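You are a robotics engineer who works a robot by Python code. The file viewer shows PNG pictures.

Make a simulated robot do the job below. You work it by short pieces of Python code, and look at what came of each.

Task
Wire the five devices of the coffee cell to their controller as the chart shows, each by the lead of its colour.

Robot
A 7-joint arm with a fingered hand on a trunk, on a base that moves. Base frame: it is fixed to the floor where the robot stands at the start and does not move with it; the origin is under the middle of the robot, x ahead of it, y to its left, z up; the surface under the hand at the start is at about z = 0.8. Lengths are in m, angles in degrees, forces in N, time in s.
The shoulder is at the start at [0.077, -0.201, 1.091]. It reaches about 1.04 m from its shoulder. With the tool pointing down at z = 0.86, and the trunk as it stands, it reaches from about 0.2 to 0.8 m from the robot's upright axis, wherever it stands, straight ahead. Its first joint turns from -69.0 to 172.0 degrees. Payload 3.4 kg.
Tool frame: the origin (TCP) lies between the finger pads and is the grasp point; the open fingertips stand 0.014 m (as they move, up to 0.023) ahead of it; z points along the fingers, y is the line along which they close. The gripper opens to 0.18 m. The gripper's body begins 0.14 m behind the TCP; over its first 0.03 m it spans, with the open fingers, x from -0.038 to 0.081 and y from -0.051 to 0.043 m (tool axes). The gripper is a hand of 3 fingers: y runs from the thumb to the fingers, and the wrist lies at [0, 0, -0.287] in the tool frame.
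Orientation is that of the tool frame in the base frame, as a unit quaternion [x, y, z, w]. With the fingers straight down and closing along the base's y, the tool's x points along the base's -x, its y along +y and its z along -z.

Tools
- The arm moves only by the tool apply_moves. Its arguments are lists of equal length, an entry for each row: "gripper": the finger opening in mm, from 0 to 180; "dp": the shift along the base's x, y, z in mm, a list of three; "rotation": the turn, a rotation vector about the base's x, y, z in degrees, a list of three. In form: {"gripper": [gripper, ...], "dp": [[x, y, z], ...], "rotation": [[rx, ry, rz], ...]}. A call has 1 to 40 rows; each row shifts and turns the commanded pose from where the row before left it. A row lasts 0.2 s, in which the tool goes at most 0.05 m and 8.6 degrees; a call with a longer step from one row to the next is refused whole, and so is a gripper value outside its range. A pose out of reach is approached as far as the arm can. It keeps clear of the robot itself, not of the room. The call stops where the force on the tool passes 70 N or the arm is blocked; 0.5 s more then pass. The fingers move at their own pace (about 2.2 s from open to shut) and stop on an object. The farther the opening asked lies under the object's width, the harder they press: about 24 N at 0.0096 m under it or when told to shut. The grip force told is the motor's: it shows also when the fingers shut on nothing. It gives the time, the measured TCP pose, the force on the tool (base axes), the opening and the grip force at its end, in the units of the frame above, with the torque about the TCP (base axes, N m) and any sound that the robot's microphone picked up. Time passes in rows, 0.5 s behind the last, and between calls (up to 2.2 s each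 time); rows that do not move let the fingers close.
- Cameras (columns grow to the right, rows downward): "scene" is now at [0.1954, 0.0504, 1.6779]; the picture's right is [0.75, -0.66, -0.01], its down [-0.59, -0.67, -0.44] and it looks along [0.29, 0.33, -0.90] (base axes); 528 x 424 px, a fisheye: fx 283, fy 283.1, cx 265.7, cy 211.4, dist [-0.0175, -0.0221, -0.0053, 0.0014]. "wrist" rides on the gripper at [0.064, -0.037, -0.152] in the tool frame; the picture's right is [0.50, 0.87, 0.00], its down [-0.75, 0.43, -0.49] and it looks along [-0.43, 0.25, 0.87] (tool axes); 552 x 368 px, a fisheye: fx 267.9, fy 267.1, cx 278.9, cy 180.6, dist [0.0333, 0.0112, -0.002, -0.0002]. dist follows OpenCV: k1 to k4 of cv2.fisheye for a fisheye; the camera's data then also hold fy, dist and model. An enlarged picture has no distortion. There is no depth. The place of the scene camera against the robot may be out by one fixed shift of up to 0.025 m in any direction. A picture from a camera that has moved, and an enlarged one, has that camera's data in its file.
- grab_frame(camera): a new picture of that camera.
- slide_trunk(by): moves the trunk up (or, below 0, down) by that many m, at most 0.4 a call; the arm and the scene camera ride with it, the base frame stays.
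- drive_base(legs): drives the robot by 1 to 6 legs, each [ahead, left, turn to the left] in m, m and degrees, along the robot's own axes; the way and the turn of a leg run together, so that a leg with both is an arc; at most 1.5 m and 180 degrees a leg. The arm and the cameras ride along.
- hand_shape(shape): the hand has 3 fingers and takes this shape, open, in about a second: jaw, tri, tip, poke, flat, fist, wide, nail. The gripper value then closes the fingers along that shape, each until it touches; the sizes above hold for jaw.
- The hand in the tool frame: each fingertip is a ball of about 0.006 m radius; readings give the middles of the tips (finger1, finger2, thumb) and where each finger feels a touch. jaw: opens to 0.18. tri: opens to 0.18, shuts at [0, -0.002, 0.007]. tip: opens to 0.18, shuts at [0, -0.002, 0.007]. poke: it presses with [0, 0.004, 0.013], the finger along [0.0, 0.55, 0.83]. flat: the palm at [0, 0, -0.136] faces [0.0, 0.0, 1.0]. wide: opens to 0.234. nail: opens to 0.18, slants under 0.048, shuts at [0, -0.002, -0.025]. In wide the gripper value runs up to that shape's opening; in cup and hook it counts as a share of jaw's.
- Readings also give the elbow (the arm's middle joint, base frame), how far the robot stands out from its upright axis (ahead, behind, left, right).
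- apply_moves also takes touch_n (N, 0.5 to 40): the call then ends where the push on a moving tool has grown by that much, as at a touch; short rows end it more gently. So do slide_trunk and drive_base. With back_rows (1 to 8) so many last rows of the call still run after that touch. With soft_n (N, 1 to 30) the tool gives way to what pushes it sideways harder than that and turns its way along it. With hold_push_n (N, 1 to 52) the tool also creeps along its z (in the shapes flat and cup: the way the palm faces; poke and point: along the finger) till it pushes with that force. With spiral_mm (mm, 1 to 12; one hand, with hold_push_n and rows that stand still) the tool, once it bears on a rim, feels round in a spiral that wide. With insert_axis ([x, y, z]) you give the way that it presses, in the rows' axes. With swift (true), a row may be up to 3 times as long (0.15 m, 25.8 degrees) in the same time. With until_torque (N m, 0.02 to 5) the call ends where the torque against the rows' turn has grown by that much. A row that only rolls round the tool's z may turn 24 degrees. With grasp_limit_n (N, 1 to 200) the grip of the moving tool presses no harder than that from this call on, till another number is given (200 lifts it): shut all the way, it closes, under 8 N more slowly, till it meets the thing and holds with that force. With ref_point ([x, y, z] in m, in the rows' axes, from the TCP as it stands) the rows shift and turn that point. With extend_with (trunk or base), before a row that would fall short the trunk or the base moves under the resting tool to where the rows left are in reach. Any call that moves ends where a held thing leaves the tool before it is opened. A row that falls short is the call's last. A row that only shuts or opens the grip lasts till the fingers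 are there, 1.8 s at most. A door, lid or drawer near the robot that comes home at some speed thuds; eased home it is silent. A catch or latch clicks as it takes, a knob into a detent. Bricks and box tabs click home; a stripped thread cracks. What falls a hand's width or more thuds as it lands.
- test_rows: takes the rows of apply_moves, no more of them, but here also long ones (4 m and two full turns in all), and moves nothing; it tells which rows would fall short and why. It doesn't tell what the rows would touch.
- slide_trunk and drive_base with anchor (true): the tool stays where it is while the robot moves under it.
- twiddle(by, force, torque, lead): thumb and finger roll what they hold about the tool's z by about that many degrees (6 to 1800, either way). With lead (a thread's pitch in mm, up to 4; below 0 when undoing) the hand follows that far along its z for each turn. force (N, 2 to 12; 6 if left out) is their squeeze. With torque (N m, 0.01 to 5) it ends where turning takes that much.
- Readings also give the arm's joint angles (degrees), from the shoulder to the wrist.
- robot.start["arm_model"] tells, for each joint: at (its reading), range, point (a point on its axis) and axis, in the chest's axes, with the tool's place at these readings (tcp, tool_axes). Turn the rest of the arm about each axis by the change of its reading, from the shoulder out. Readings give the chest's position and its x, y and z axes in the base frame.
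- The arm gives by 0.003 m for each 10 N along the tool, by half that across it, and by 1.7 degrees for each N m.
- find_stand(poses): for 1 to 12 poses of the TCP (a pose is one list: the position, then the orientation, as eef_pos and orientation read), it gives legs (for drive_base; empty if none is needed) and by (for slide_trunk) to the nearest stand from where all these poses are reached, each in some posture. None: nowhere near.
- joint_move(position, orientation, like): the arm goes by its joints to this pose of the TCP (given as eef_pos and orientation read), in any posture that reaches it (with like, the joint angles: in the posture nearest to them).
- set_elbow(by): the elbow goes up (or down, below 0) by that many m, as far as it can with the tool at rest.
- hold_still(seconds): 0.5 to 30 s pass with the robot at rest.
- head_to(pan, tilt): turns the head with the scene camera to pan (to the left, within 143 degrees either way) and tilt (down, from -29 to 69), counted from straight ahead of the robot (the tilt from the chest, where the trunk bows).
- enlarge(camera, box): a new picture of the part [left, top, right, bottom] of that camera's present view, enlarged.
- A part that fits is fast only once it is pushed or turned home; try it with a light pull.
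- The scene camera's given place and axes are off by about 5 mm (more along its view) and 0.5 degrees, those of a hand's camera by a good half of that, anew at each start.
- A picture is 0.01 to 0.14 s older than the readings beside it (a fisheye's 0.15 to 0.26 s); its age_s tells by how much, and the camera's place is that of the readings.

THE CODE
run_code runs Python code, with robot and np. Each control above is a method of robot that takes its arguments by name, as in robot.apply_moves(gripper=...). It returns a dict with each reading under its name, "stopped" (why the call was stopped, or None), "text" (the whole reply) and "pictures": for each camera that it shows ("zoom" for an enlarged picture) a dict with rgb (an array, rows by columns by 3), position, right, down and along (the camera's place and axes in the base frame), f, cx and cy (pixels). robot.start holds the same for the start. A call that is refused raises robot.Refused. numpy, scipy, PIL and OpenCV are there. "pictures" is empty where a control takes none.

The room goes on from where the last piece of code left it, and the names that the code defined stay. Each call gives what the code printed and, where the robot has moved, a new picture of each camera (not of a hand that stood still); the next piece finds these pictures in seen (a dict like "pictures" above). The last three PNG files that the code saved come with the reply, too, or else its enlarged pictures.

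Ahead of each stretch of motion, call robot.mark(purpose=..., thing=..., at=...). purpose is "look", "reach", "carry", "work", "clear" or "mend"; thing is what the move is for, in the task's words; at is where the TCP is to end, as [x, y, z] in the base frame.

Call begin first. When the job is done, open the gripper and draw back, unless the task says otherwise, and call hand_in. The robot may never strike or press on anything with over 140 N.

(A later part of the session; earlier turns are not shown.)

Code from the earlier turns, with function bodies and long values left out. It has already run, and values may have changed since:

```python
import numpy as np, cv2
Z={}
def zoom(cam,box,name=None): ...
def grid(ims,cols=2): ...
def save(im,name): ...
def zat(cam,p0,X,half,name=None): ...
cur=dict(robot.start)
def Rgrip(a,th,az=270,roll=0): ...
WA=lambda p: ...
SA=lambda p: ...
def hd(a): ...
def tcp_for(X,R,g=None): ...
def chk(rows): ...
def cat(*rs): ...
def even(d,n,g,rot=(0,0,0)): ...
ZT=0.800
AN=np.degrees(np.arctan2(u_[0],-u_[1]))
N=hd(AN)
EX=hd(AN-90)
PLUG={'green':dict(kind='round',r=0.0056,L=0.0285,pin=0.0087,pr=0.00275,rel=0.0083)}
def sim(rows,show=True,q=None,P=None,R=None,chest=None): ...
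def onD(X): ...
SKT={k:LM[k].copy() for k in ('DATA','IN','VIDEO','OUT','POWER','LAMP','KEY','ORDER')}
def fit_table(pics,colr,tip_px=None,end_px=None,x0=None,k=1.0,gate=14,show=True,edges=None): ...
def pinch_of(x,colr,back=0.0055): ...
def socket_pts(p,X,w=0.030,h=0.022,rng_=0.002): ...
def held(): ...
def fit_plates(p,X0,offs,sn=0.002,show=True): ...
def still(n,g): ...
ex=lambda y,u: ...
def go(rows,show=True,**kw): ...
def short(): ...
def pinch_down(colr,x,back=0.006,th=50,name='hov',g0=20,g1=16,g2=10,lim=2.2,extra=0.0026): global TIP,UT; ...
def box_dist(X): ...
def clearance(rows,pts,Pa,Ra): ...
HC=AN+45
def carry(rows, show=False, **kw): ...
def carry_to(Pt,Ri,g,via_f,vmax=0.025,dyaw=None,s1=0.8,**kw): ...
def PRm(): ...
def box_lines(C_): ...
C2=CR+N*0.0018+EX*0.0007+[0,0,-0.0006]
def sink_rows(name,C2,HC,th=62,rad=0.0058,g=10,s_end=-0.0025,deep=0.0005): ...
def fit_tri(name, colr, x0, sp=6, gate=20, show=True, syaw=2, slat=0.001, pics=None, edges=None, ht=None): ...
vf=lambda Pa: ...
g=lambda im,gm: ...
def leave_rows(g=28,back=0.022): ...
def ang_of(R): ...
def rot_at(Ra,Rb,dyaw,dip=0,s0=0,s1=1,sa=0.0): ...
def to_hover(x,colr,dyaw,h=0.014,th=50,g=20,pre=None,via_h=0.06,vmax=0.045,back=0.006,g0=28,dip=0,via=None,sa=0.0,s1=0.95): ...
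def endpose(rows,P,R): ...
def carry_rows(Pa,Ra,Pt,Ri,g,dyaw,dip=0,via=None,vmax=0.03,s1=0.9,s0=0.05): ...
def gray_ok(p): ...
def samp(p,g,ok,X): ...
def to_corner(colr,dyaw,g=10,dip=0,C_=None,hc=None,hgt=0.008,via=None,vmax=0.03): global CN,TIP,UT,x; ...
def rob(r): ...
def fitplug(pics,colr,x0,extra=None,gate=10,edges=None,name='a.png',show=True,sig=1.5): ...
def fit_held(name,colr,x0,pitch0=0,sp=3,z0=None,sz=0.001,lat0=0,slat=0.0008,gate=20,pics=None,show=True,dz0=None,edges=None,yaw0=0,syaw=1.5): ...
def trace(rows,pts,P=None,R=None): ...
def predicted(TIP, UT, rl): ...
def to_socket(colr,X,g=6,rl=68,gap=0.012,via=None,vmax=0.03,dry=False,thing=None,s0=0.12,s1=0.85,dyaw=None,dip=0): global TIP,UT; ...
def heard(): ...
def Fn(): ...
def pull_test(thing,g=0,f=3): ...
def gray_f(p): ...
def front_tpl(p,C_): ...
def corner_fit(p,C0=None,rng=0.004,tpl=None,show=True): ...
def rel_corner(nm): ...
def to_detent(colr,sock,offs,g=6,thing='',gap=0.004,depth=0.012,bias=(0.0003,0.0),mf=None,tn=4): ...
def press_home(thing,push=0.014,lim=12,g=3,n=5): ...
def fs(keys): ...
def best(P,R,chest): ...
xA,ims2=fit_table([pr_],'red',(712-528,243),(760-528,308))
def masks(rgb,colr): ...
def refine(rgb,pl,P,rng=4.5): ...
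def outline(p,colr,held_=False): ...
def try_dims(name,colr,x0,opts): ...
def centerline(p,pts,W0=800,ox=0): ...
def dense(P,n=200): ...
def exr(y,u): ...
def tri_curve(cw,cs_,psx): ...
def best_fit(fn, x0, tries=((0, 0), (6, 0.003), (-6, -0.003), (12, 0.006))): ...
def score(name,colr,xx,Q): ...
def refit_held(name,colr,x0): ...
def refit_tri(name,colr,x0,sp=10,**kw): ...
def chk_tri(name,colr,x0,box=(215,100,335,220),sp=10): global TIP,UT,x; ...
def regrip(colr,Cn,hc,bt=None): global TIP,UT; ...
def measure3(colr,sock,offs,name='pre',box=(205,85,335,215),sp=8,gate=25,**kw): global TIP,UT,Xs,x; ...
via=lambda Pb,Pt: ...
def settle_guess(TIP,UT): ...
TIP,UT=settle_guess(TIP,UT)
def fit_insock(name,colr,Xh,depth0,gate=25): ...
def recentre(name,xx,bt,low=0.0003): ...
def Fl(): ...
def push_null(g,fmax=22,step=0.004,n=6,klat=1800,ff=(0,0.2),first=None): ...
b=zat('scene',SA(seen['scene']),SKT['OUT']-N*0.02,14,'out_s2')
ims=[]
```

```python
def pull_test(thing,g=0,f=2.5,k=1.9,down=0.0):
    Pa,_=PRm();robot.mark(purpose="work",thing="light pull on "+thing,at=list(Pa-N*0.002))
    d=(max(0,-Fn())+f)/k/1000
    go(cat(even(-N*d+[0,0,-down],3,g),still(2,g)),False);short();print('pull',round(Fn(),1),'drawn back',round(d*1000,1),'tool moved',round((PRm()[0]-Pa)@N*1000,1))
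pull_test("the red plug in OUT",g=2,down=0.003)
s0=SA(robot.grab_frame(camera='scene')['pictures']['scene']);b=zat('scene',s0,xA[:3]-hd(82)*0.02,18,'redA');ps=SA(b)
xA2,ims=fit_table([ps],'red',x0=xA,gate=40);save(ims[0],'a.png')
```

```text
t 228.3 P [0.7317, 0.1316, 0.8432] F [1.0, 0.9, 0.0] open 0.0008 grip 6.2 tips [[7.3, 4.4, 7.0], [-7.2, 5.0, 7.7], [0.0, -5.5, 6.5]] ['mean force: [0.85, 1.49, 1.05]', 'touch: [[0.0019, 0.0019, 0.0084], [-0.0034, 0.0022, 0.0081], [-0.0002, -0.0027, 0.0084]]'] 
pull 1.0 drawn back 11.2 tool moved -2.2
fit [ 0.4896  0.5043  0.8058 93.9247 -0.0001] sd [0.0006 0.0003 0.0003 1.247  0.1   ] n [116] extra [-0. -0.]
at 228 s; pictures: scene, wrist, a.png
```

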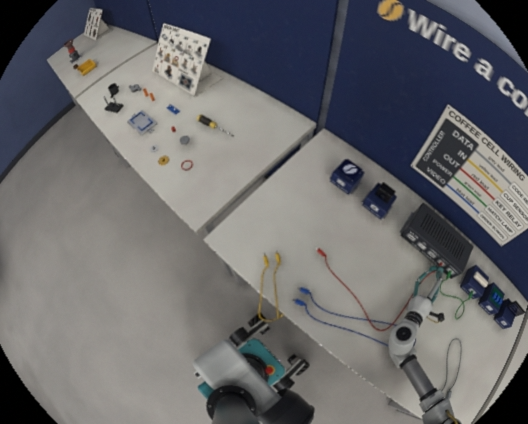

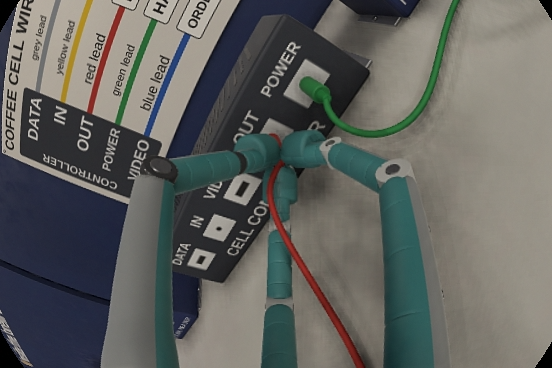

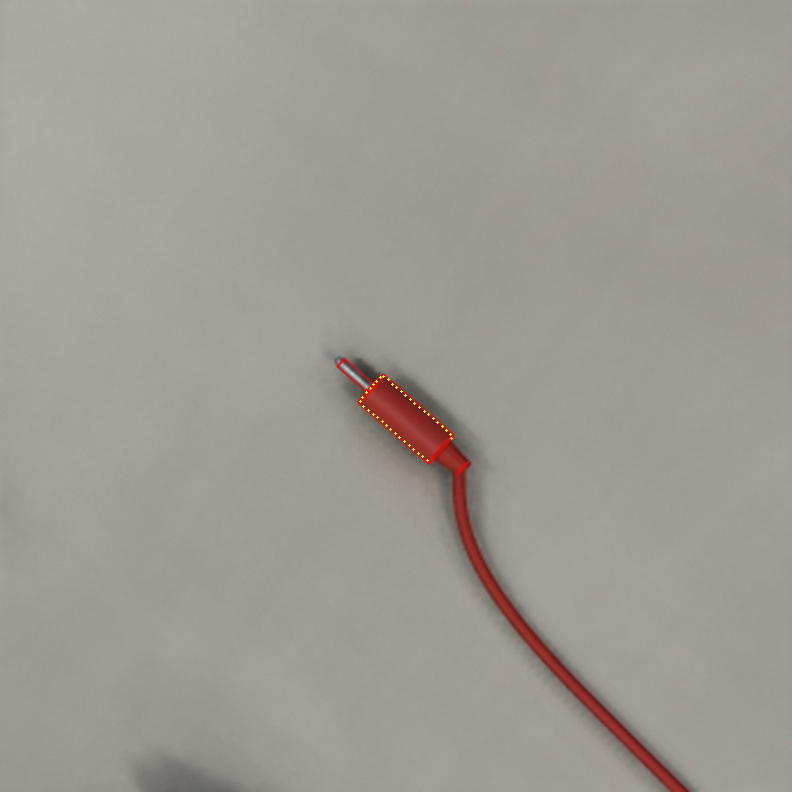

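```python
def leave_rows(g=28,back=0.012,up=0.003):
    return cat(still(1,g),even(-N*back+[0,0,up],1,g))
Pa,Ra=PRm();Rc_=Rgrip(HC,50);Pc_=tcp_for(C2+[0,0,0.014],Rc_)
for dip,sa in ((0,0.05),(15,0.05),(-10,0.0),(25,0.3)):
    rows,Pt=to_hover(xA2,'red',88,pre=leave_rows(),dip=dip,sa=sa,back=0.0095,via_h=0.06,s1=0.9);print('== dip',dip);chk(cat(rows,even([0,0,-0.018],2,20)));Q=sim(rows)
    P1,R1=endpose(rows,Pa,Ra)
    r2=carry_rows(P1,R1,Pc_,Rc_,10,-43,0,via=[P1+[0.01,-0.02,0.08],Pc_-hd(HC-35)*0.14+[0,0,0.025]],vmax=0.04);Q2=sim(r2,q=Q[-1],P=P1,R=R1)
```

```text
== dip 0
20 rows: every row is in reach
err 0.0 max step [7. 8. 5. 4. 9. 9. 9.] 
 min [  86.   27. -143.  115.  -33.  -59. -117.] 
 max [ 129.   72. -112.  135.   24.   14.  -61.] 
 end [ 124.   27. -141.  118.   18.   11. -115.]
err 0.0267 max step [ 4.  6.  4.  6. 13.  4. 11.] 
 min [ 111.   28. -147.   72.  -36.   11. -113.] 
 max [ 137.   68. -115.  123.   16.   45.  -64.] 
 end [ 111.   60. -115.   72.  -34.   45.  -66.]
== dip 15
20 rows: every row is in reach
err 0.1067 max step [21.  6. 23.  4. 17. 17. 12.] 
 min [  86.   39. -121.  115.  -33.  -59. -172.] 
 max [121.  69. -94. 138.  95. -19. -61.] 
 end [  94.   39.  -95.  126.   90.  -36. -172.]
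err 0.1825 max step [ 8.  5. 11.  5.  2.  5.  0.] 
 min [  51.   40.  -92.   90.   88.  -75. -172.] 
 max [  96.   64.  -20.  132.   98.  -38. -172.] 
 end [  65.   52.  -34.   90.   89.  -71. -172.]
== dip -10
20 rows: every row is in reach
err 0.0 max step [ 7.  6.  5.  4.  7. 10.  4.] 
 min [  83.   37. -117.  105.  -61.  -59.  -62.] 
 max [ 104.   73. -102.  121.  -32.   33.  -45.] 
 end [ 100.   37. -108.  105.  -57.   31.  -50.]
err 0.0 max step [2. 5. 1. 6. 1. 2. 3.] 
 min [  98.   37. -106.   70.  -60.   33.  -59.] 
 max [105.  71. -94. 111. -47.  50. -43.] 
 end [ 98.  60. -94.  70. -47.  50. -59.]
== dip 25
23 rows: every row is in reach
err 0.1067 max step [13.  3. 15.  5. 17. 10. 12.] 
 min [  86.   39. -117.  115.  -33.  -71. -172.] 
 max [111.  62. -93. 140.  94. -28. -61.] 
 end [  94.   39.  -94.  126.   89.  -37. -172.]
err 0.1825 max step [ 8.  5. 11.  5.  2.  5.  0.] 
 min [  51.   40.  -92.   90.   88.  -75. -172.] 
 max [  96.   64.  -20.  132.   98.  -38. -172.] 
 end [  65.   52.  -34.   90.   89.  -71. -172.]
at 228 s; pictures: scene, wrist
```

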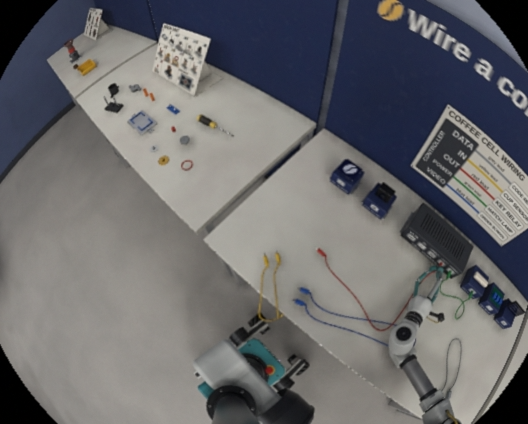

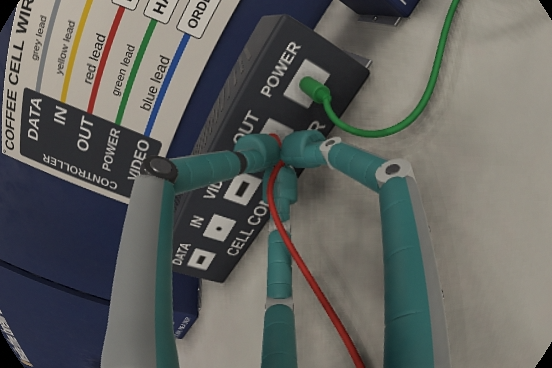

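```python
Pa,Ra=PRm()
robot.mark(purpose="clear",thing="red plug in OUT",at=list(Pa-N*0.014))
go(cat(even(-N*0.0015,1,2),leave_rows()),False);short()
Z['r1done']=zoom('wrist',[205,75,335,205]);Xh,_=fit_plates(WA(zoom('wrist',[170,60,360,250])),SKT['OUT'],[0,-0.0495]);xx,im=fit_insock('r1done','red',Xh,0.012);save(im,'b.png')
Pa,Ra=PRm();Rg=Rgrip(xA2[3],50);Pt=tcp_for(pinch_of(xA2,'red',0.0095),Rg)+[0,0,0.014]
rows,Pt=to_hover(xA2,'red',88,dip=-10,back=0.0095,s1=0.9,via=[Pa-N*0.06+[0,0,0.07],Pt+[0,0,0.09]])
if chk(cat(rows,even([0,0,-0.018],2,20))):
    sim(rows)
    robot.mark(purpose="reach",thing="second plug of the red lead",at=list(Pt-[0,0,0.014]))
    go(cat(rows,still(1,20)),False);short();print(cur['joint angles'])
    Z['hov']=zoom('wrist',[240,105,350,215]);x,ims=fit_table([WA(Z['hov'])],'red',x0=xA2,gate=35);save(ims[0],'a.png')
```

```text
t 229.9 P [0.7173, 0.1276, 0.8464] F [0.2, -0.8, 0.7] open 0.0277 grip 0.1 tips [[18.1, 10.0, 6.3], [-17.3, 9.6, 6.7], [0.4, -20.7, 7.0]] [] 
socket [0.7658 0.1347 0.8427] n 0.7755 spacing 0.9974 rot [-0.25 -0.17 -0.47] pts [[15, 6, 8, 8], [15, 15, 15, 15]] med mm 0.017
fit [0.778  0.136  0.8429 6.9101 0.2818] sd [0.0009 0.0004 0.0003 0.8698 0.9516] n [236] extra [0.4 0.2 0.3 0.  0.1]
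 depth mm 12.3 yaw 1.1 pitch 0.3
18 rows: every row is in reach
err 0.0 max step [ 6.  6.  4.  4.  7. 10.  4.] 
 min [  86.   37. -117.  105.  -60.  -57.  -60.] 
 max [ 104.   73. -104.  122.  -35.   32.  -45.] 
 end [ 100.   37. -108.  105.  -57.   31.  -51.]
 t 233.6 P [0.4915, 0.4723, 0.8305] F [-0.3, 0.7, -0.5] open 0.0203 grip 0.1 tips [[14.1, 7.8, 7.3], [-14.7, 8.2, 6.9], [0.2, -16.0, 7.1]] [] 
[95.2, 37.3, -100.2, 105.1, -64.3, 35.9, -45.2]
fit [ 0.4899  0.5059  0.8059 94.8345 -0.0034] sd [0.0003 0.0002 0.0003 0.4146 0.1   ] n [234] extra [ 0.5 -0. ]
at 234 s; pictures: scene, wrist, b.png, a.png
```

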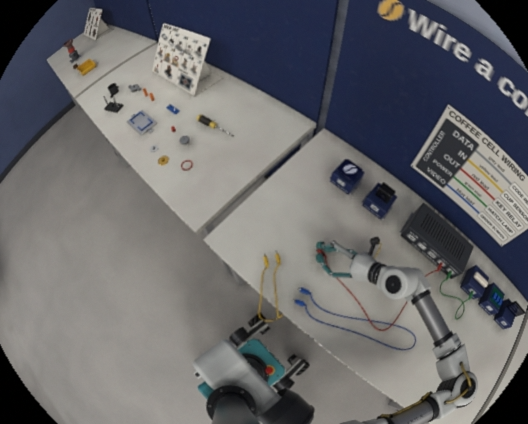

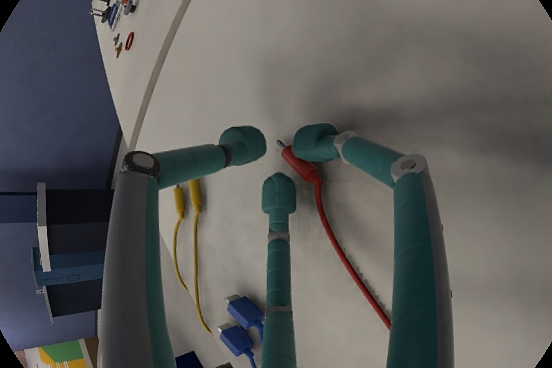

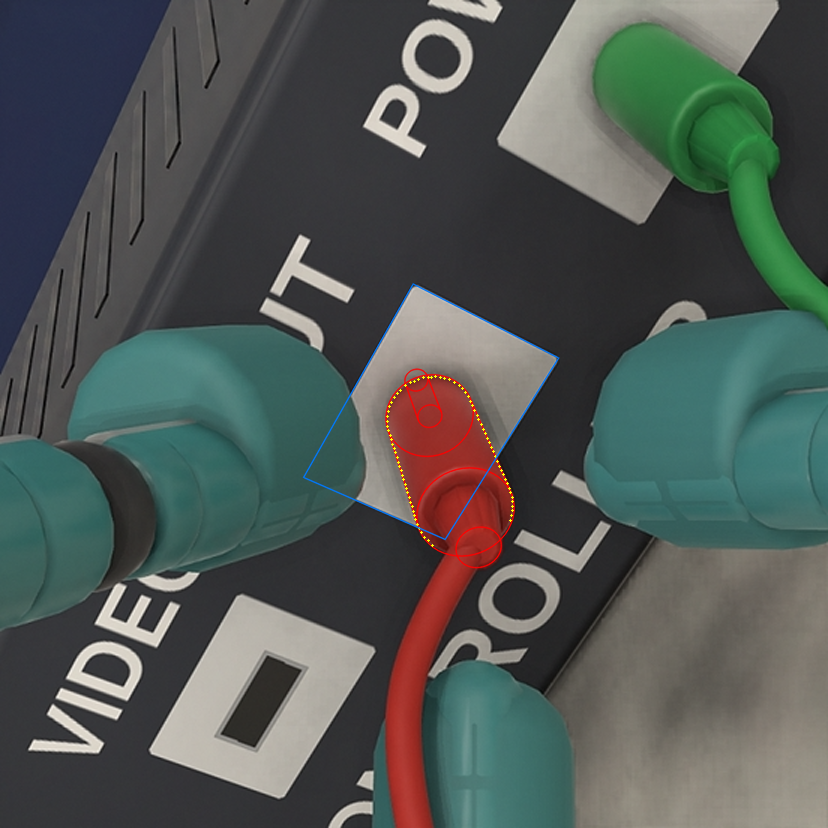

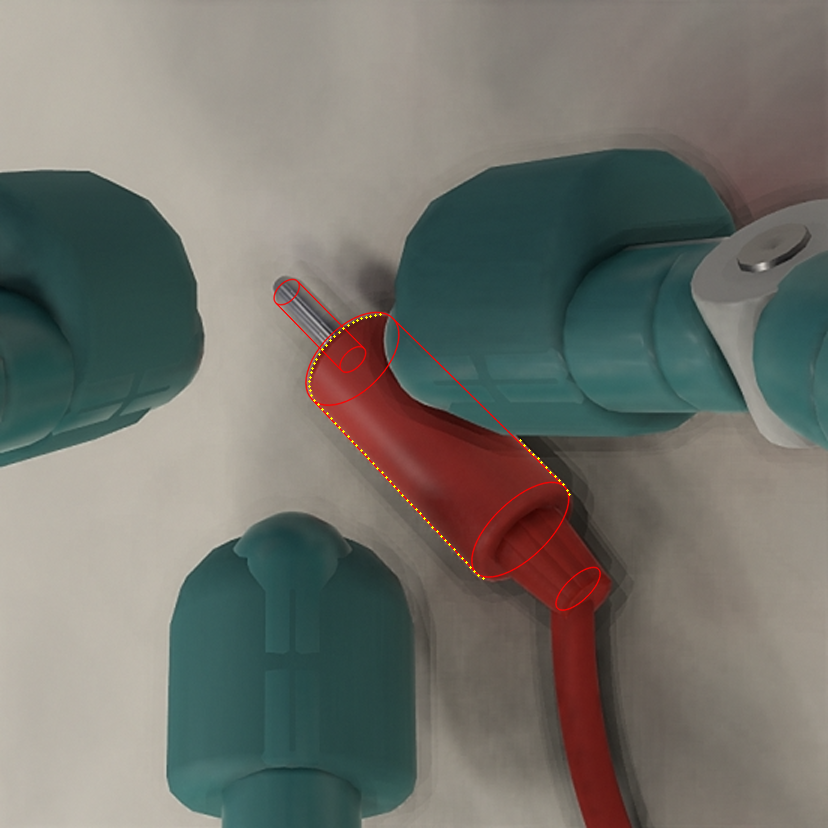

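```python
def fit_hover(colr,x0,gate=30,name='hov',sz=0.0012):
    p=WA(Z[name]);m=PLUG[colr];z=ZT+(m['r'] if m['kind']=='round' else m['h']/2);Q=outline(p,colr)
    res=[]
    for dz in (0,0.002,-0.002):
        y=np.array(x0,float);r_=y[:3]-p['position'];y[:3]+=r_/r_[2]*dz
        xx,ims=fitplug([p],colr,y,lambda y,u:[(y[2]-z)/sz,y[4]/0.1]+([y[5]/0.1] if len(y)>5 else []),gate=gate,show=False,edges=[Q]);res.append((score(name,colr,xx,Q),xx,ims))
    s_,xx,ims=max(res,key=lambda t:t[0]);print('hover fit',np.round(xx,4),'score',round(s_),'of',len(Q));save(ims[0],'b.png');return xx
x=fit_hover('red',x,gate=12)
def pinch_carry(colr,x,dyaw,via,back=0.009,vmax=0.04,**kw):
    x=pinch_down(colr,x,back=back);m=PLUG[colr]
    rl0=np.degrees(np.arctan2(UT[2],-UT[1]));fr=m['pin']+m['L']-(TIP-np.array([0,0.005,0.0065]))@UT;print('pinch from rear',round(fr*1000,1))
    if not(held() and abs(rl0-50)<4 and 0.005<fr<0.012): return 'pinch'
    return to_corner(colr,dyaw,via=via,vmax=vmax,**kw)
via=lambda Pa,Pt:[Pa+[0.0,-0.02,0.08],Pt-hd(HC-35)*0.14+[0,0,0.025]]
s=pinch_carry('red',x,-44,via);print(s)
if s=='ok': rel_corner('cor')
```

```text
hover fit [ 0.4912  0.5042  0.8083 94.6304  0.0008] score 235 of 641
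 t 235.2 P [0.4948, 0.4704, 0.8171] F [-0.7, 0.4, 1.4] open 0.0208 grip 0.1 tips [[14.1, 7.8, 7.3], [-14.7, 8.2, 6.9], [0.2, -16.0, 7.1]] ['touch: [[0.0111, 0.011, 0.0139], [-0.0118, 0.0117, 0.014], -]'] stopped in row 6: the force on the tool changed by as much as was asked; the commanded pose now lies on the row's line, as far along as the tool got
 t 241.1 P [0.493, 0.4704, 0.8155] F [0.3, -1.1, 1.0] open 0.0161 grip 2.7 tips [[11.3, 5.0, 5.7], [-10.9, 5.2, 6.2], [0.4, -12.2, 6.0]] ['mean force: [0.16, -0.74, 1.51]', 'touch: [[0.0071, 0.0068, 0.0089], [-0.0076, 0.0074, 0.01], -]'] 
fit [ 0.4924  0.5032  0.807  95.0396  0.1585] sd [0.0003 0.0005 0.0006 0.4383 0.4839] n [202] extra [-2.   0.3 -0.2  1.2]
 TIP [  1.3602 -14.7392  30.5548] rel lean 49.7 pinch behind tip 31.6 above axis 0.8 lat -1.6
pinch from rear 8.3
18 rows: every row is in reach
 t 246.6 P [0.7791, 0.0477, 0.9021] F [0.5, -0.5, -0.4] open 0.0159 grip 1.6 tips [[11.1, 5.3, 6.4], [-11.2, 5.6, 7.9], [0.4, -12.2, 6.0]] ['touch: [[0.0059, 0.0069, 0.007], [-0.0055, 0.0067, 0.007], -]'] 
[98.0, 61.3, -93.1, 71.7, -49.7, 49.8, -57.3]
fit [ 0.8019  0.0718  0.8973 47.5791  8.4842] sd [0.0003 0.0007 0.0012 0.9994 2.264 ] n [152] extra [-2.   1.4  2.  -0.6]
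 TIP [  3.2155 -17.2925  28.2144] rel lean 41.4 pinch behind tip 31.1 above axis 0.7 lat -1.6
corner shift right,fwd,up [-1.48  0.61  0.3 ] corr [0.972 0.93 ]
ok
 fingers vs corner: along, left, up [-0.7 -0.4 12.7]
at 247 s; pictures: scene, wrist, b.png, a.png
```

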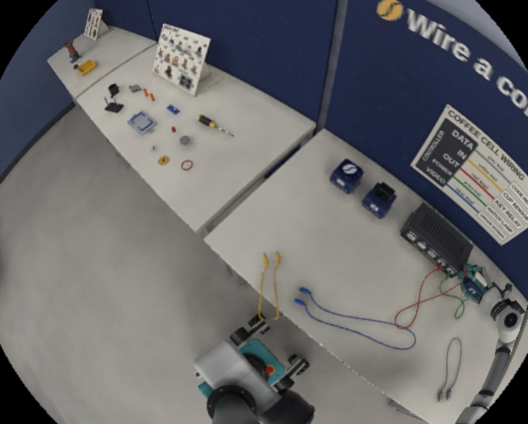

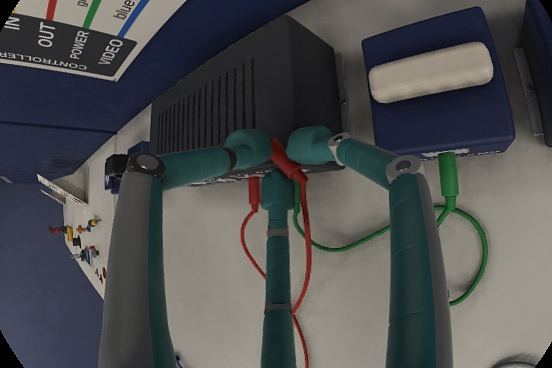

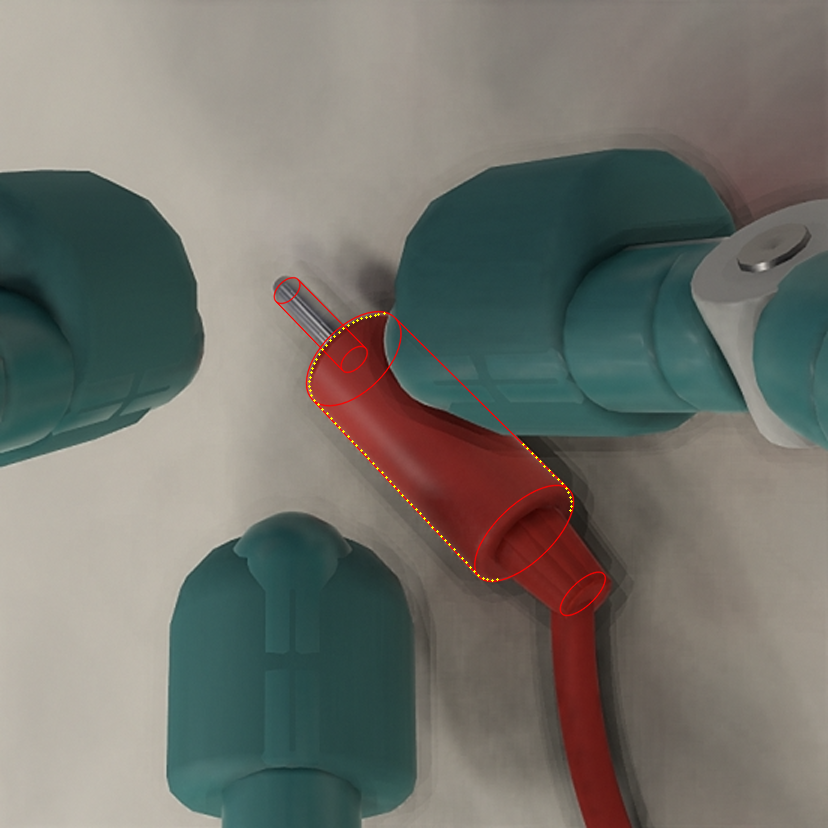

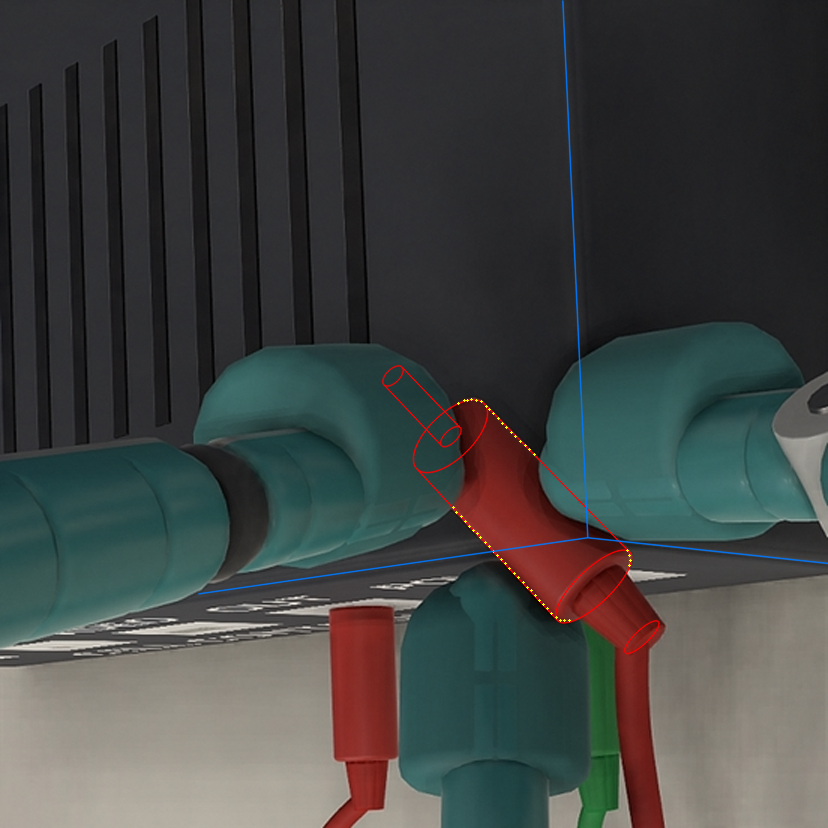

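```python
rl=regrip('red',CN,HC);rel_corner('cor3n')
if rl>55 and held():
    go(still(2,6),False,grasp_limit_n=5);short();rl=chk_tri('cor4n','red',x)
r_=to_socket('red',SKT['KEY'],rl=67,dry=True,vmax=0.035,s1=0.75,via=lambda Pb,Pt:[Pb-hd(HC)*0.05+[0,0,0.012],Pb-N*0.08+EX*0.1+[0,0,0.02],Pt-N*0.04+[0,0,0.07],Pt-N*0.03])
T_=trace(r_,np.array([TIP,[-0.02,0.015,0],[0.045,0.03,-0.05]]))
for k_ in (1,2): print(np.round(np.c_[(T_[:,k_]-SKT['LAMP'])@N,(T_[:,k_]-SKT['LAMP'])@EX,T_[:,k_,2]-SKT['LAMP'][2]]*1000).T)
```

```text
step1 [ 2.0687  4.4494 -5.3492] step2 [-1.6269 -3.1559 -8.9338]
 t 250.6 P [0.7793, 0.0504, 0.8876] F [0.2, -0.5, 2.6] open 0.0151 grip 1.9 tips [[9.1, 4.9, 5.6], [-10.8, 4.9, 7.2], [-0.6, -13.9, 7.5]] ['touch: [-, -, [0.0001, -0.0094, 0.0091]]'] 
fit [ 0.8039  0.0743  0.8865 45.9735  1.1395] sd [0.0004 0.0007 0.0007 0.8348 1.2319] n [224] extra [-1.4 -0.   2.1 -0.9]
 TIP [  4.2158 -16.5267  31.0102] rel lean 60.6 fingers behind tip 32.2 above axis -6.6
 fingers vs corner: along, left, up [ 2.8  1.6 -1. ]
13 rows: every row is in reach
[[ 22. -18.  13.]
 [ 16. -12.  15.]
 [  5.   0.  18.]
 [ -8.  22.  22.]
 [-22.  56.  25.]
 [-33.  91.  25.]
 [-41. 127.  21.]
 [-45. 163.  12.]
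 [-43. 193.  -4.]
 [-36. 208. -21.]
 [-24. 212. -33.]
 [-16. 212. -35.]
 [-16. 212. -35.]]
err 0.0 max step [16.  5. 15.  6.  9. 12.  7.] 
 min [ 45.  64. -85.  73. -34.  -1. -84.] 
 max [ 84.  87. -59.  98. -15.  44. -71.] 
 end [ 52.  81. -65.  91. -15.   0. -84.]
[[ -23.  -29.  -40.  -54.  -68.  -79.  -86.  -89.  -85.  -77.  -65.  -57.  -57.]
 [-101.  -95.  -83.  -63.  -35.   -6.   25.   55.   79.   92.   96.   96.   96.]
 [  39.   41.   44.   48.   50.   50.   45.   34.   18.    0.  -11.  -13.  -13.]]
[[ -13.  -19.  -30.  -48.  -73.  -93. -109. -122. -128. -123. -111. -103. -103.]
 [ -19.  -13.   -0.   20.   47.   76.  105.  131.  150.  161.  165.  165.  165.]
 [  49.   51.   54.   58.   59.   58.   53.   42.   24.    7.   -5.   -7.   -7.]]
at 251 s; pictures: scene, wrist, a.png
```

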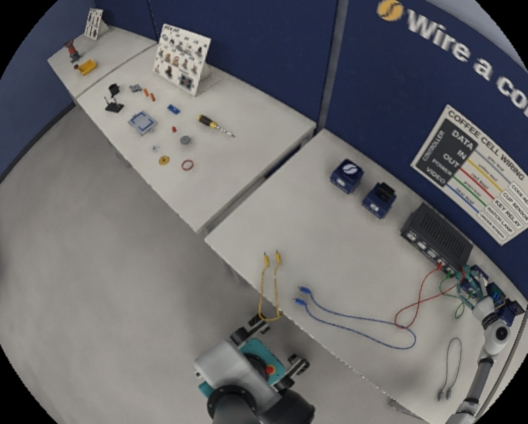

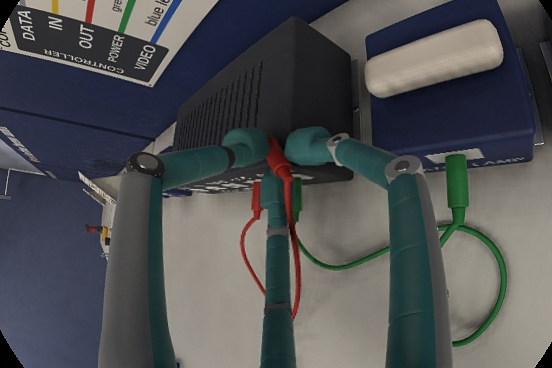

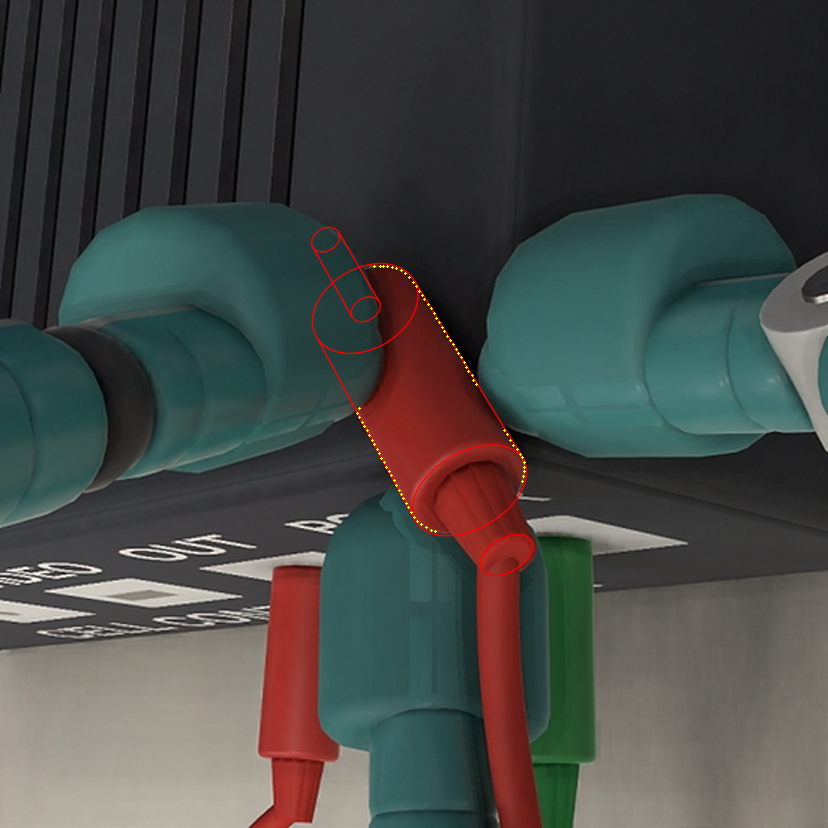

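```python
go(cat(even([0,0,0.0015],1,6),still(1,6)),False,grasp_limit_n=5);short();rl=chk_tri('cor4n','red',x)
if held() and len([t for t in cur['touch'] if t])==3:
    TIP,UT=settle_guess(TIP,UT)
    s=to_socket('red',SKT['KEY'],rl=68,vmax=0.035,s1=0.75,thing='red plug to KEY RELAY',via=lambda Pb,Pt:[Pb-hd(HC)*0.05+[0,0,0.012],Pb-N*0.08+EX*0.1+[0,0,0.02],Pt-N*0.04+[0,0,0.07],Pt-N*0.03]);print(s)
    d=measure3('red','KEY',[0],name='pre')
```

```text
t 251.7 P [0.7781, 0.0503, 0.8891] F [-0.6, -0.6, 0.9] open 0.0136 grip 4.9 tips [[9.3, 5.3, 5.7], [-9.4, 4.9, 5.9], [-0.7, -13.2, 6.6]] ['touch: [[0.0048, 0.0026, 0.0057], [-0.0054, 0.003, 0.0057], [0.0001, -0.0089, 0.0078]]'] 
fit [ 0.8032  0.0737  0.8871 46.8161 -0.4469] sd [0.0004 0.0008 0.0007 0.8091 1.1563] n [185] extra [-1.2 -0.   1.8 -0.7]
 TIP [  4.0458 -15.3135  31.0632] rel lean 62.1 fingers behind tip 32.1 above axis -6.2
13 rows: every row is in reach
 t 255.8 P [0.7526, -0.1645, 0.8429] F [0.3, 0.4, -0.3] open 0.0138 grip 5.1 tips [[9.3, 5.3, 5.7], [-9.4, 4.9, 5.9], [0.2, -11.9, 7.3]] ['touch: [[0.0054, 0.002, 0.0058], [-0.0067, 0.0022, 0.0051], [0.0003, -0.0074, 0.008]]'] 
[52.2, 81.2, -65.4, 92.2, -29.4, -3.8, -68.1]
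ok
fit [ 0.7888 -0.1618  0.8401  2.9477 -5.18  ] sd [0.0009 0.0004 0.0006 0.776  0.8736] n [157] extra [-1.2 -0.   1.8 -1. ]
 TIP [  4.0665 -10.0516  33.6038] rel lean 73.7 fingers behind tip 31.2 above axis -6.7
socket [ 0.8037 -0.162   0.8422] n 0.7833 spacing 1.0 rot [ 0.03  0.01 -0.06] pts [[15, 0, 13, 11]] med mm 0.007
to go: fwd,right,up [14.79  1.74  2.1 ] yaw err -2.8 pitch -5.2
at 256 s; pictures: scene, wrist, a.png
```

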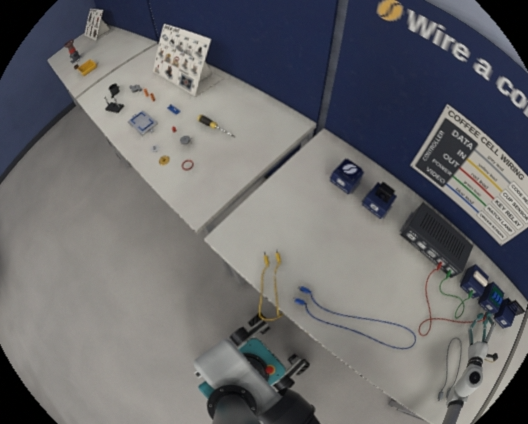

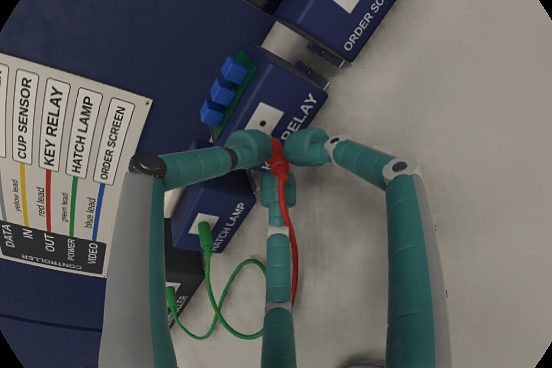

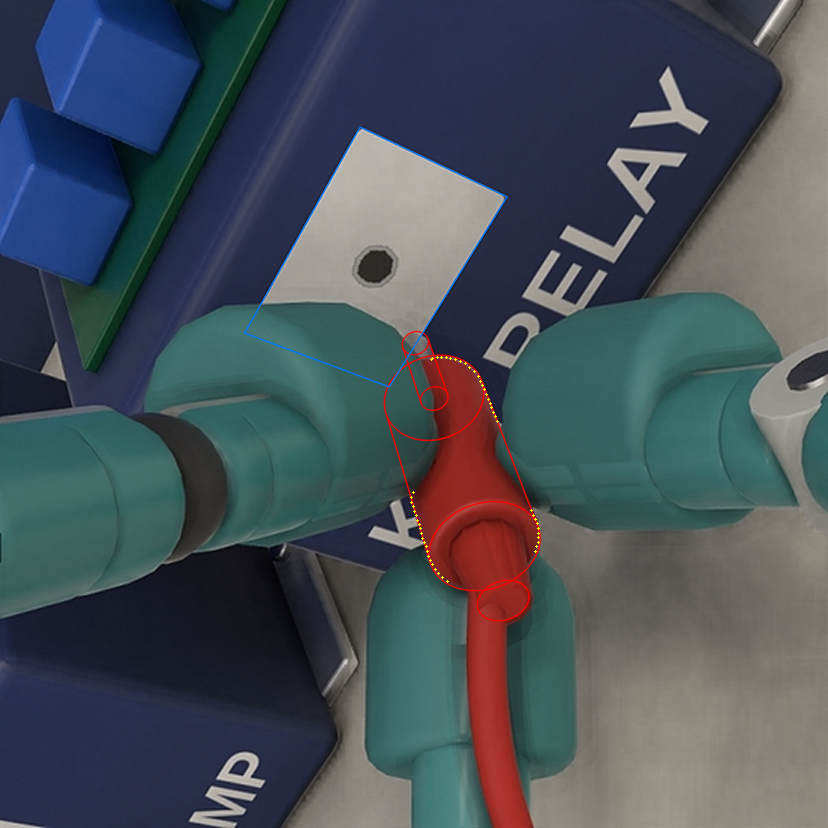

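```python
to_detent('red','KEY',[0],thing='red plug into KEY RELAY',depth=0.014,bias=(0.0,-0.0003))
```

```text
t 256.8 P [0.7642, -0.1661, 0.8429] F [-0.2, 0.3, -0.5] open 0.0138 grip 4.4 tips [[8.1, 4.8, 6.1], [-9.4, 4.9, 5.9], [0.1, -11.3, 6.5]] ['touch: [[0.0054, 0.0015, 0.0066], [-0.006, 0.0032, 0.0052], [0.0003, -0.007, 0.0078]]'] 
fit [ 0.799  -0.1626  0.8421  6.0829 -1.13  ] sd [0.0009 0.0005 0.0006 0.7704 0.8712] n [153] extra [-1.3 -0.   1.7 -1.1]
 TIP [ 3.6989 -9.7761 33.9485] rel lean 74.2 fingers behind tip 31.1 above axis -6.5
socket [ 0.803 -0.163  0.841] n 0.7825 spacing 1.0 rot [-0.06 -0.01 -0.01] pts [[15, 0, 8, 9]] med mm 0.006
to go: fwd,right,up [ 3.9   0.84 -1.07] yaw err 0.3 pitch -1.1
correct right,up [ 0.82 -0.79] gap 4.0
 t 258.4 P [0.773, -0.1651, 0.8416] F [2.6, 0.1, -0.7] open 0.0139 grip 5.0 tips [[8.1, 4.8, 6.1], [-9.4, 4.9, 5.9], [0.1, -11.3, 6.5]] ['touch: [[0.0051, 0.002, 0.0056], [-0.0058, 0.0016, 0.005], [0.0001, -0.0078, 0.0079]]'] stopped in row 6: the force on the tool changed by as much as was asked; the commanded pose now lies on the row's line, as far along as the tool got
travel 9.1 depth by travel 5.1
fit [ 0.8085 -0.1626  0.8414  5.8659 -1.5539] sd [0.001  0.0005 0.0005 0.771  0.8557] n [149] extra [-1.3 -0.   1.8 -1.1]
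 TIP [ 3.8257 -9.517  34.0871] rel lean 74.8 fingers behind tip 31.1 above axis -6.5
socket [ 0.8032 -0.1602  0.8413] n 0.783 spacing 1.0 rot [-0.02  0.02  0.01] pts [[0, 0, 3, 1]] med mm 0.007
to go: fwd,right,up [-5.   -2.86 -0.14] yaw err 0.1 pitch -1.6
at 258 s; pictures: scene, wrist, a.png
```

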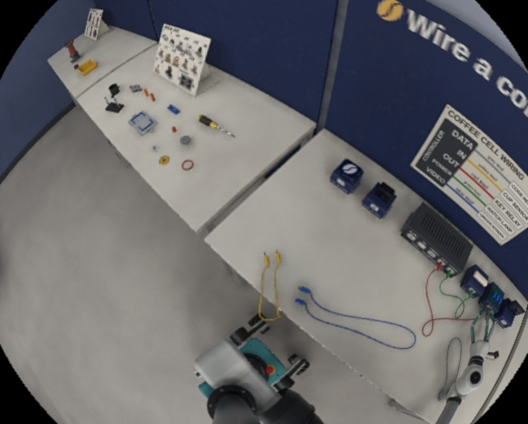

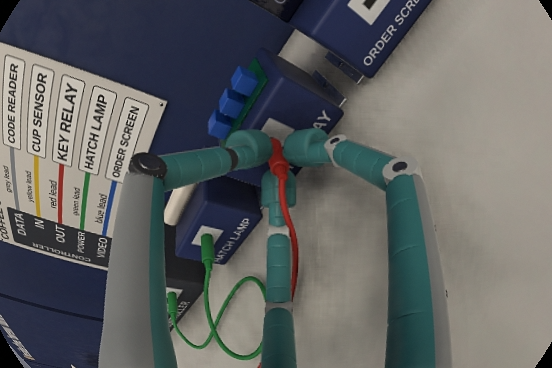

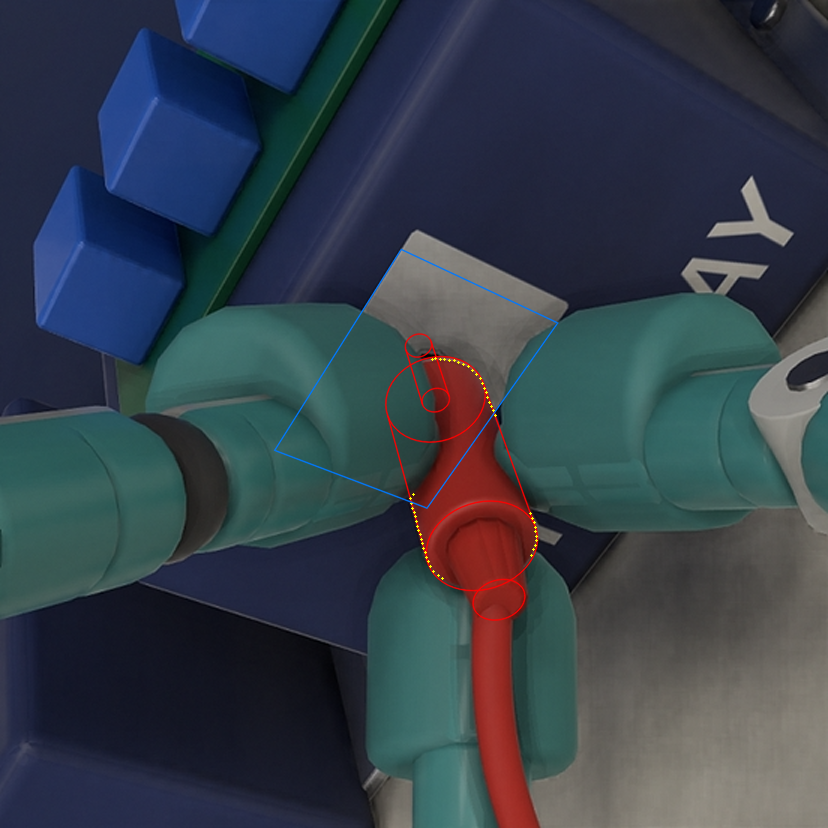

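```python
def spacing():
    t=np.array(cur['fingertips']);return ((t[0,1]+t[1,1])/2-t[2,1])*1000
def press_steps(g,lim,first=0.007,step=0.005,fend=16,n=6,ff=(0,0.05),smin=11,klat=1800):
    P0=PRm()[0];snapped=False
    for i in range(n):
        F=Fl();ds=first if i==0 else min(step,max(0.002,(fend+3+F[0])/1700))
        lat=np.clip(F[1:]/klat,-0.0025,0.0025)*(1 if i else 0.5)+np.array(ff)*ds
        go(cat(even(N*ds+EX*lat[0]+[0,0,lat[1]],2 if ds>0.0045 else 1,g),still(2,g)),False,grasp_limit_n=lim)
        snapped|=bool(heard())
        print('step',np.round([ds*1000,*lat*1000],1),'F',np.round(Fl(),1),'travel',round((PRm()[0]-P0)@N*1000,1),'grip',cur['grasp_force'],'tips',(np.array(cur['fingertips'])*1000).round(1).tolist(),heard(),cur['stopped'] or '')
        if cur['stopped'] or (smin and spacing()<smin): return 'slip'
        if -Fl()[0]>fend and (snapped or np.abs(Fl()[1:]).max()<0.8): break
    return 'snap' if snapped else 'none'
robot.mark(purpose="work",thing="red plug into KEY RELAY",at=list(PRm()[0]+N*0.007))
SKT['KEY']=np.array([0.8032,-0.1626,0.8415])
r=press_steps(1,15,fend=15);print(r)
Z['in2']=zoom('wrist',[205,85,335,215]);Xh,_=fit_plates(WA(Z['in2']),SKT['KEY'],[0]);xx,im=fit_insock('in2','red',Xh,0.011);save(im,'a.png')
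```

```text
step [7.  0.  0.2] F [-5.9 -0.1  0.1] travel 3.5 grip 15.4 tips [[8.0, 6.5, 6.1], [-7.3, 5.9, 5.7], [0.3, -9.2, 5.4]] [] 
step [ 5.  -0.   0.3] F [-9.9  0.5  0.8] travel 7.0 grip 15.3 tips [[7.1, 6.0, 6.0], [-7.3, 5.9, 5.7], [0.3, -9.2, 5.4]] [] 
step [4.8 0.3 0.7] F [-13.5  -0.1  -0.7] travel 10.1 grip 14.4 tips [[7.1, 6.0, 6.0], [-8.1, 6.9, 5.9], [-0.6, -8.1, 5.2]] ['heard: snap'] 
step [ 2.7 -0.  -0.3] F [-17.8  -0.2   0.5] travel 10.9 grip 15.4 tips [[6.7, 7.2, 6.3], [-8.1, 6.9, 5.9], [-0.4, -7.7, 3.5]] [] 
snap
socket [ 0.8033 -0.1633  0.8411] n 0.7827 spacing 1.0 rot [-0.03 -0.02 -0.  ] pts [[11, 0, 3, 0]] med mm 0.005
fit [ 0.8153 -0.1621  0.8414  5.8376  0.3281] sd [0.0006 0.0003 0.0004 0.8259 1.0878] n [132] extra [0.1 0.6 0.  0.  0.3]
 depth mm 12.1 yaw 0.1 pitch 0.3
at 262 s; pictures: scene, wrist, a.png
```

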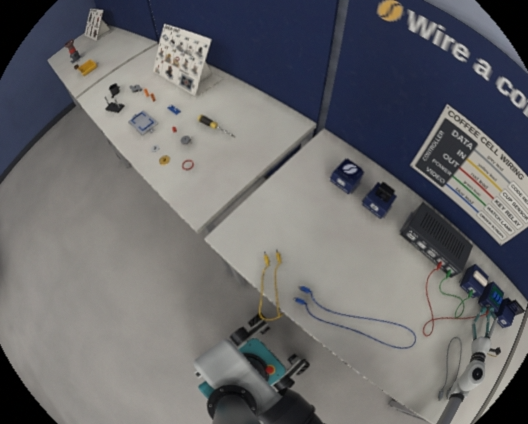

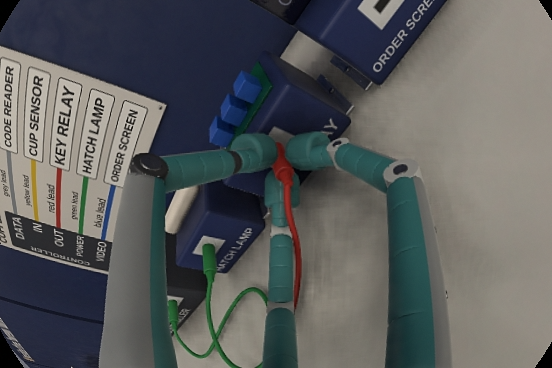

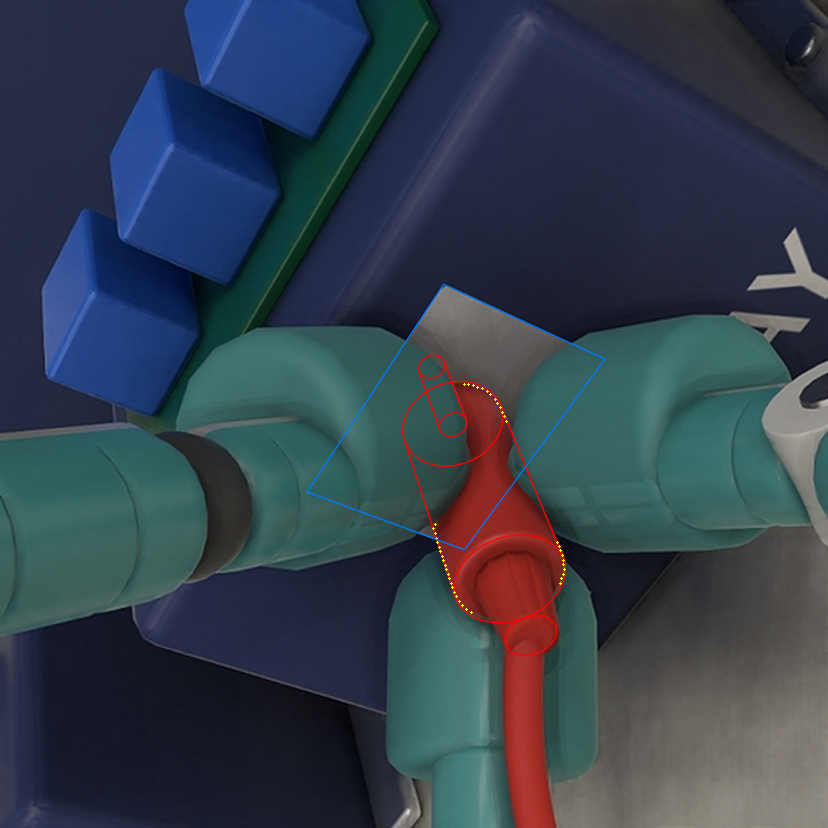

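```python
pull_test("the red plug in KEY RELAY",g=1,f=4,k=1.75)
PLUG['grey']=dict(kind='flat',w=0.019,h=0.010,L=0.027,pin=0.012,pw=0.012,ph=0.0045,rel=0.0085,bev=0.0012)
PLUG['blue']=dict(kind='flat',w=0.022,h=0.011,L=0.028,pin=0.010,pw=0.014,ph=0.0045,rel=0.0085,bev=0.0012)
xR=np.r_[0.418,-0.228,0.81,-142,0];Pa,Ra=PRm()
for dy,dip in ((-148,0),(-148,20),(-148,35),(212,0)):
    rows,Pt=to_hover(xR,'grey',dy,pre=leave_rows(back=0.022),dip=dip,sa=0.05,back=0.012,h=0.05,via_h=0.05,s1=1,g=34);print('== dyaw',dy,'dip',dip);chk(cat(rows,even([0,0,-0.054],2,34)));Q=sim(cat(rows,even([0,0,-0.054],2,34)))
    P1,R1=endpose(cat(rows,even([0,0,-0.054],2,34)),Pa,Ra);Pd=SKT['DATA']-N*0.045
    for dip2 in (0,15):
        r2=carry_rows(P1,R1,Pd,Rgrip(AN,50),10,-dy,dip2,via=[P1+[0.0,0.02,0.08],Pd-N*0.12+[0,0,0.06]],vmax=0.04);print(' carry',len(r2['dp']));Q2=sim(r2,q=Q[-1],P=P1,R=R1)
```

```text
t 263.0 P [0.7816, -0.1655, 0.8419] F [5.3, -0.3, -1.1] open 0.0136 grip 15.6 tips [[7.9, 5.5, 5.8], [-7.1, 6.4, 5.9], [0.1, -9.4, 4.8]] ['mean force: [5.15, -0.75, -0.06]', 'touch: [[0.0052, 0.0038, 0.0062], [-0.0047, 0.0042, 0.0043], [-0.0002, -0.0062, 0.006]]'] 
pull 5.0 drawn back 12.5 tool moved -2.3
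== dyaw -148 dip 0
26 rows: every row is in reach
err 0.0967 max step [25.  6. 27.  9. 17. 15. 15.] 
 min [  24.   55. -143.   82.  -36. -115.  -84.] 
 max [138.  85. -30. 129. 101.   6.  -2.] 
 end [ 123.   55. -137.   99.   98. -111.   -2.]
 carry 23
err 0.0 max step [3. 3. 2. 6. 6. 8. 8.] 
 min [ 110.   31. -135.   99.   27. -114.  -76.] 
 max [ 130.   56. -121.  141.   98.  -67.   -2.] 
 end [ 110.   36. -121.  123.   27.  -67.  -76.]
 carry 23
err 0.0 max step [3. 4. 2. 6. 7. 7. 6.] 
 min [ 107.   36. -135.   99.   27. -113.  -78.] 
 max [ 131.   63. -117.  138.   98.  -69.   -2.] 
 end [ 107.   37. -117.  123.   27.  -69.  -78.]
== dyaw -148 dip 20
27 rows: every row is in reach
err 0.0188 max step [45.  6. 41.  7. 46. 15. 54.] 
 min [  25.   54. -139.   76. -129.    4.  -75.] 
 max [134.  84. -30. 109. -35. 115. 155.] 
 end [ 121.   54. -135.   76.  -91.  112.  155.]
 carry 23
err 0.0 max step [2. 3. 1. 6. 4. 8. 8.] 
 min [ 118.   27. -134.   76. -134.   61.   91.] 
 max [ 130.   55. -115.  122.  -92.  114.  155.] 
 end [ 118.   31. -115.  109. -134.   61.   91.]
 carry 23
err 0.0 max step [2. 4. 2. 7. 5. 7. 6.] 
 min [ 116.   32. -134.   76. -135.   62.   88.] 
 max [ 130.   61. -112.  118.  -92.  113.  155.] 
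 end [ 116.   33. -112.  109. -135.   62.   88.]
== dyaw -148 dip 35
29 rows: every row is in reach
err 0.0186 max step [31.  5. 28.  5. 30. 12. 34.] 
 min [  25.   54. -139.   76. -114.    4.  -75.] 
 max [133.  82. -30. 102. -35. 115. 155.] 
 end [ 121.   54. -135.   76.  -91.  112.  155.]
 carry 23
err 0.0 max step [2. 3. 1. 6. 4. 8. 8.] 
 min [ 118.   27. -134.   76. -134.   61.   91.] 
 max [ 130.   55. -115.  122.  -92.  114.  155.] 
 end [ 118.   31. -115.  109. -134.   61.   91.]
 carry 23
err 0.0 max step [2. 4. 2. 7. 5. 7. 6.] 
 min [ 116.   32. -134.   76. -135.   62.   88.] 
 max [ 130.   61. -112.  118.  -92.  113.  155.] 
 end [ 116.   33. -112.  109. -135.   62.   88.]
== dyaw 212 dip 0
33 rows: would fall short: row 12, 13, 14, 15, 16, 17, 18, 19, 20, 21, 22, 23, 24, 25, 26, 27, 28, 29, 30, 32, 33 (row 12: the arm is stretched; short by 0.01 m and 5.0 degrees; another posture of the arm reaches the last pose; with extend_with the robot looks for a place from which the rows are in reach)
err 0.9768 max step [14.  7. 38. 19. 35. 15. 10.] 
 min [  21.   47. -147.    2.  -50.    4. -164.] 
 max [105.  75. -23.  88.  94. 115. -73.] 
 end [  95.   56. -147.    4.   93.  115. -164.]
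 carry 30
err 0.9691 max step [15.  7.  7. 38. 70. 11. 31.] 
 min [  95.   36. -147.    4. -137.   29. -172.] 
 max [ 129.   77. -102.  121.   93.  115.   84.] 
 end [ 108.   36. -102.  110. -137.   67.   82.]
 carry 31
err 0.9692 max step [ 13.   6.   9.  60. 125.   9.  23.] 
 min [  95.   36. -147.    4. -137.   38. -172.] 
 max [ 131.   72. -102.  119.   93.  115.   84.] 
 end [ 108.   36. -102.  110. -137.   67.   82.]
at 263 s; pictures: scene, wrist
```

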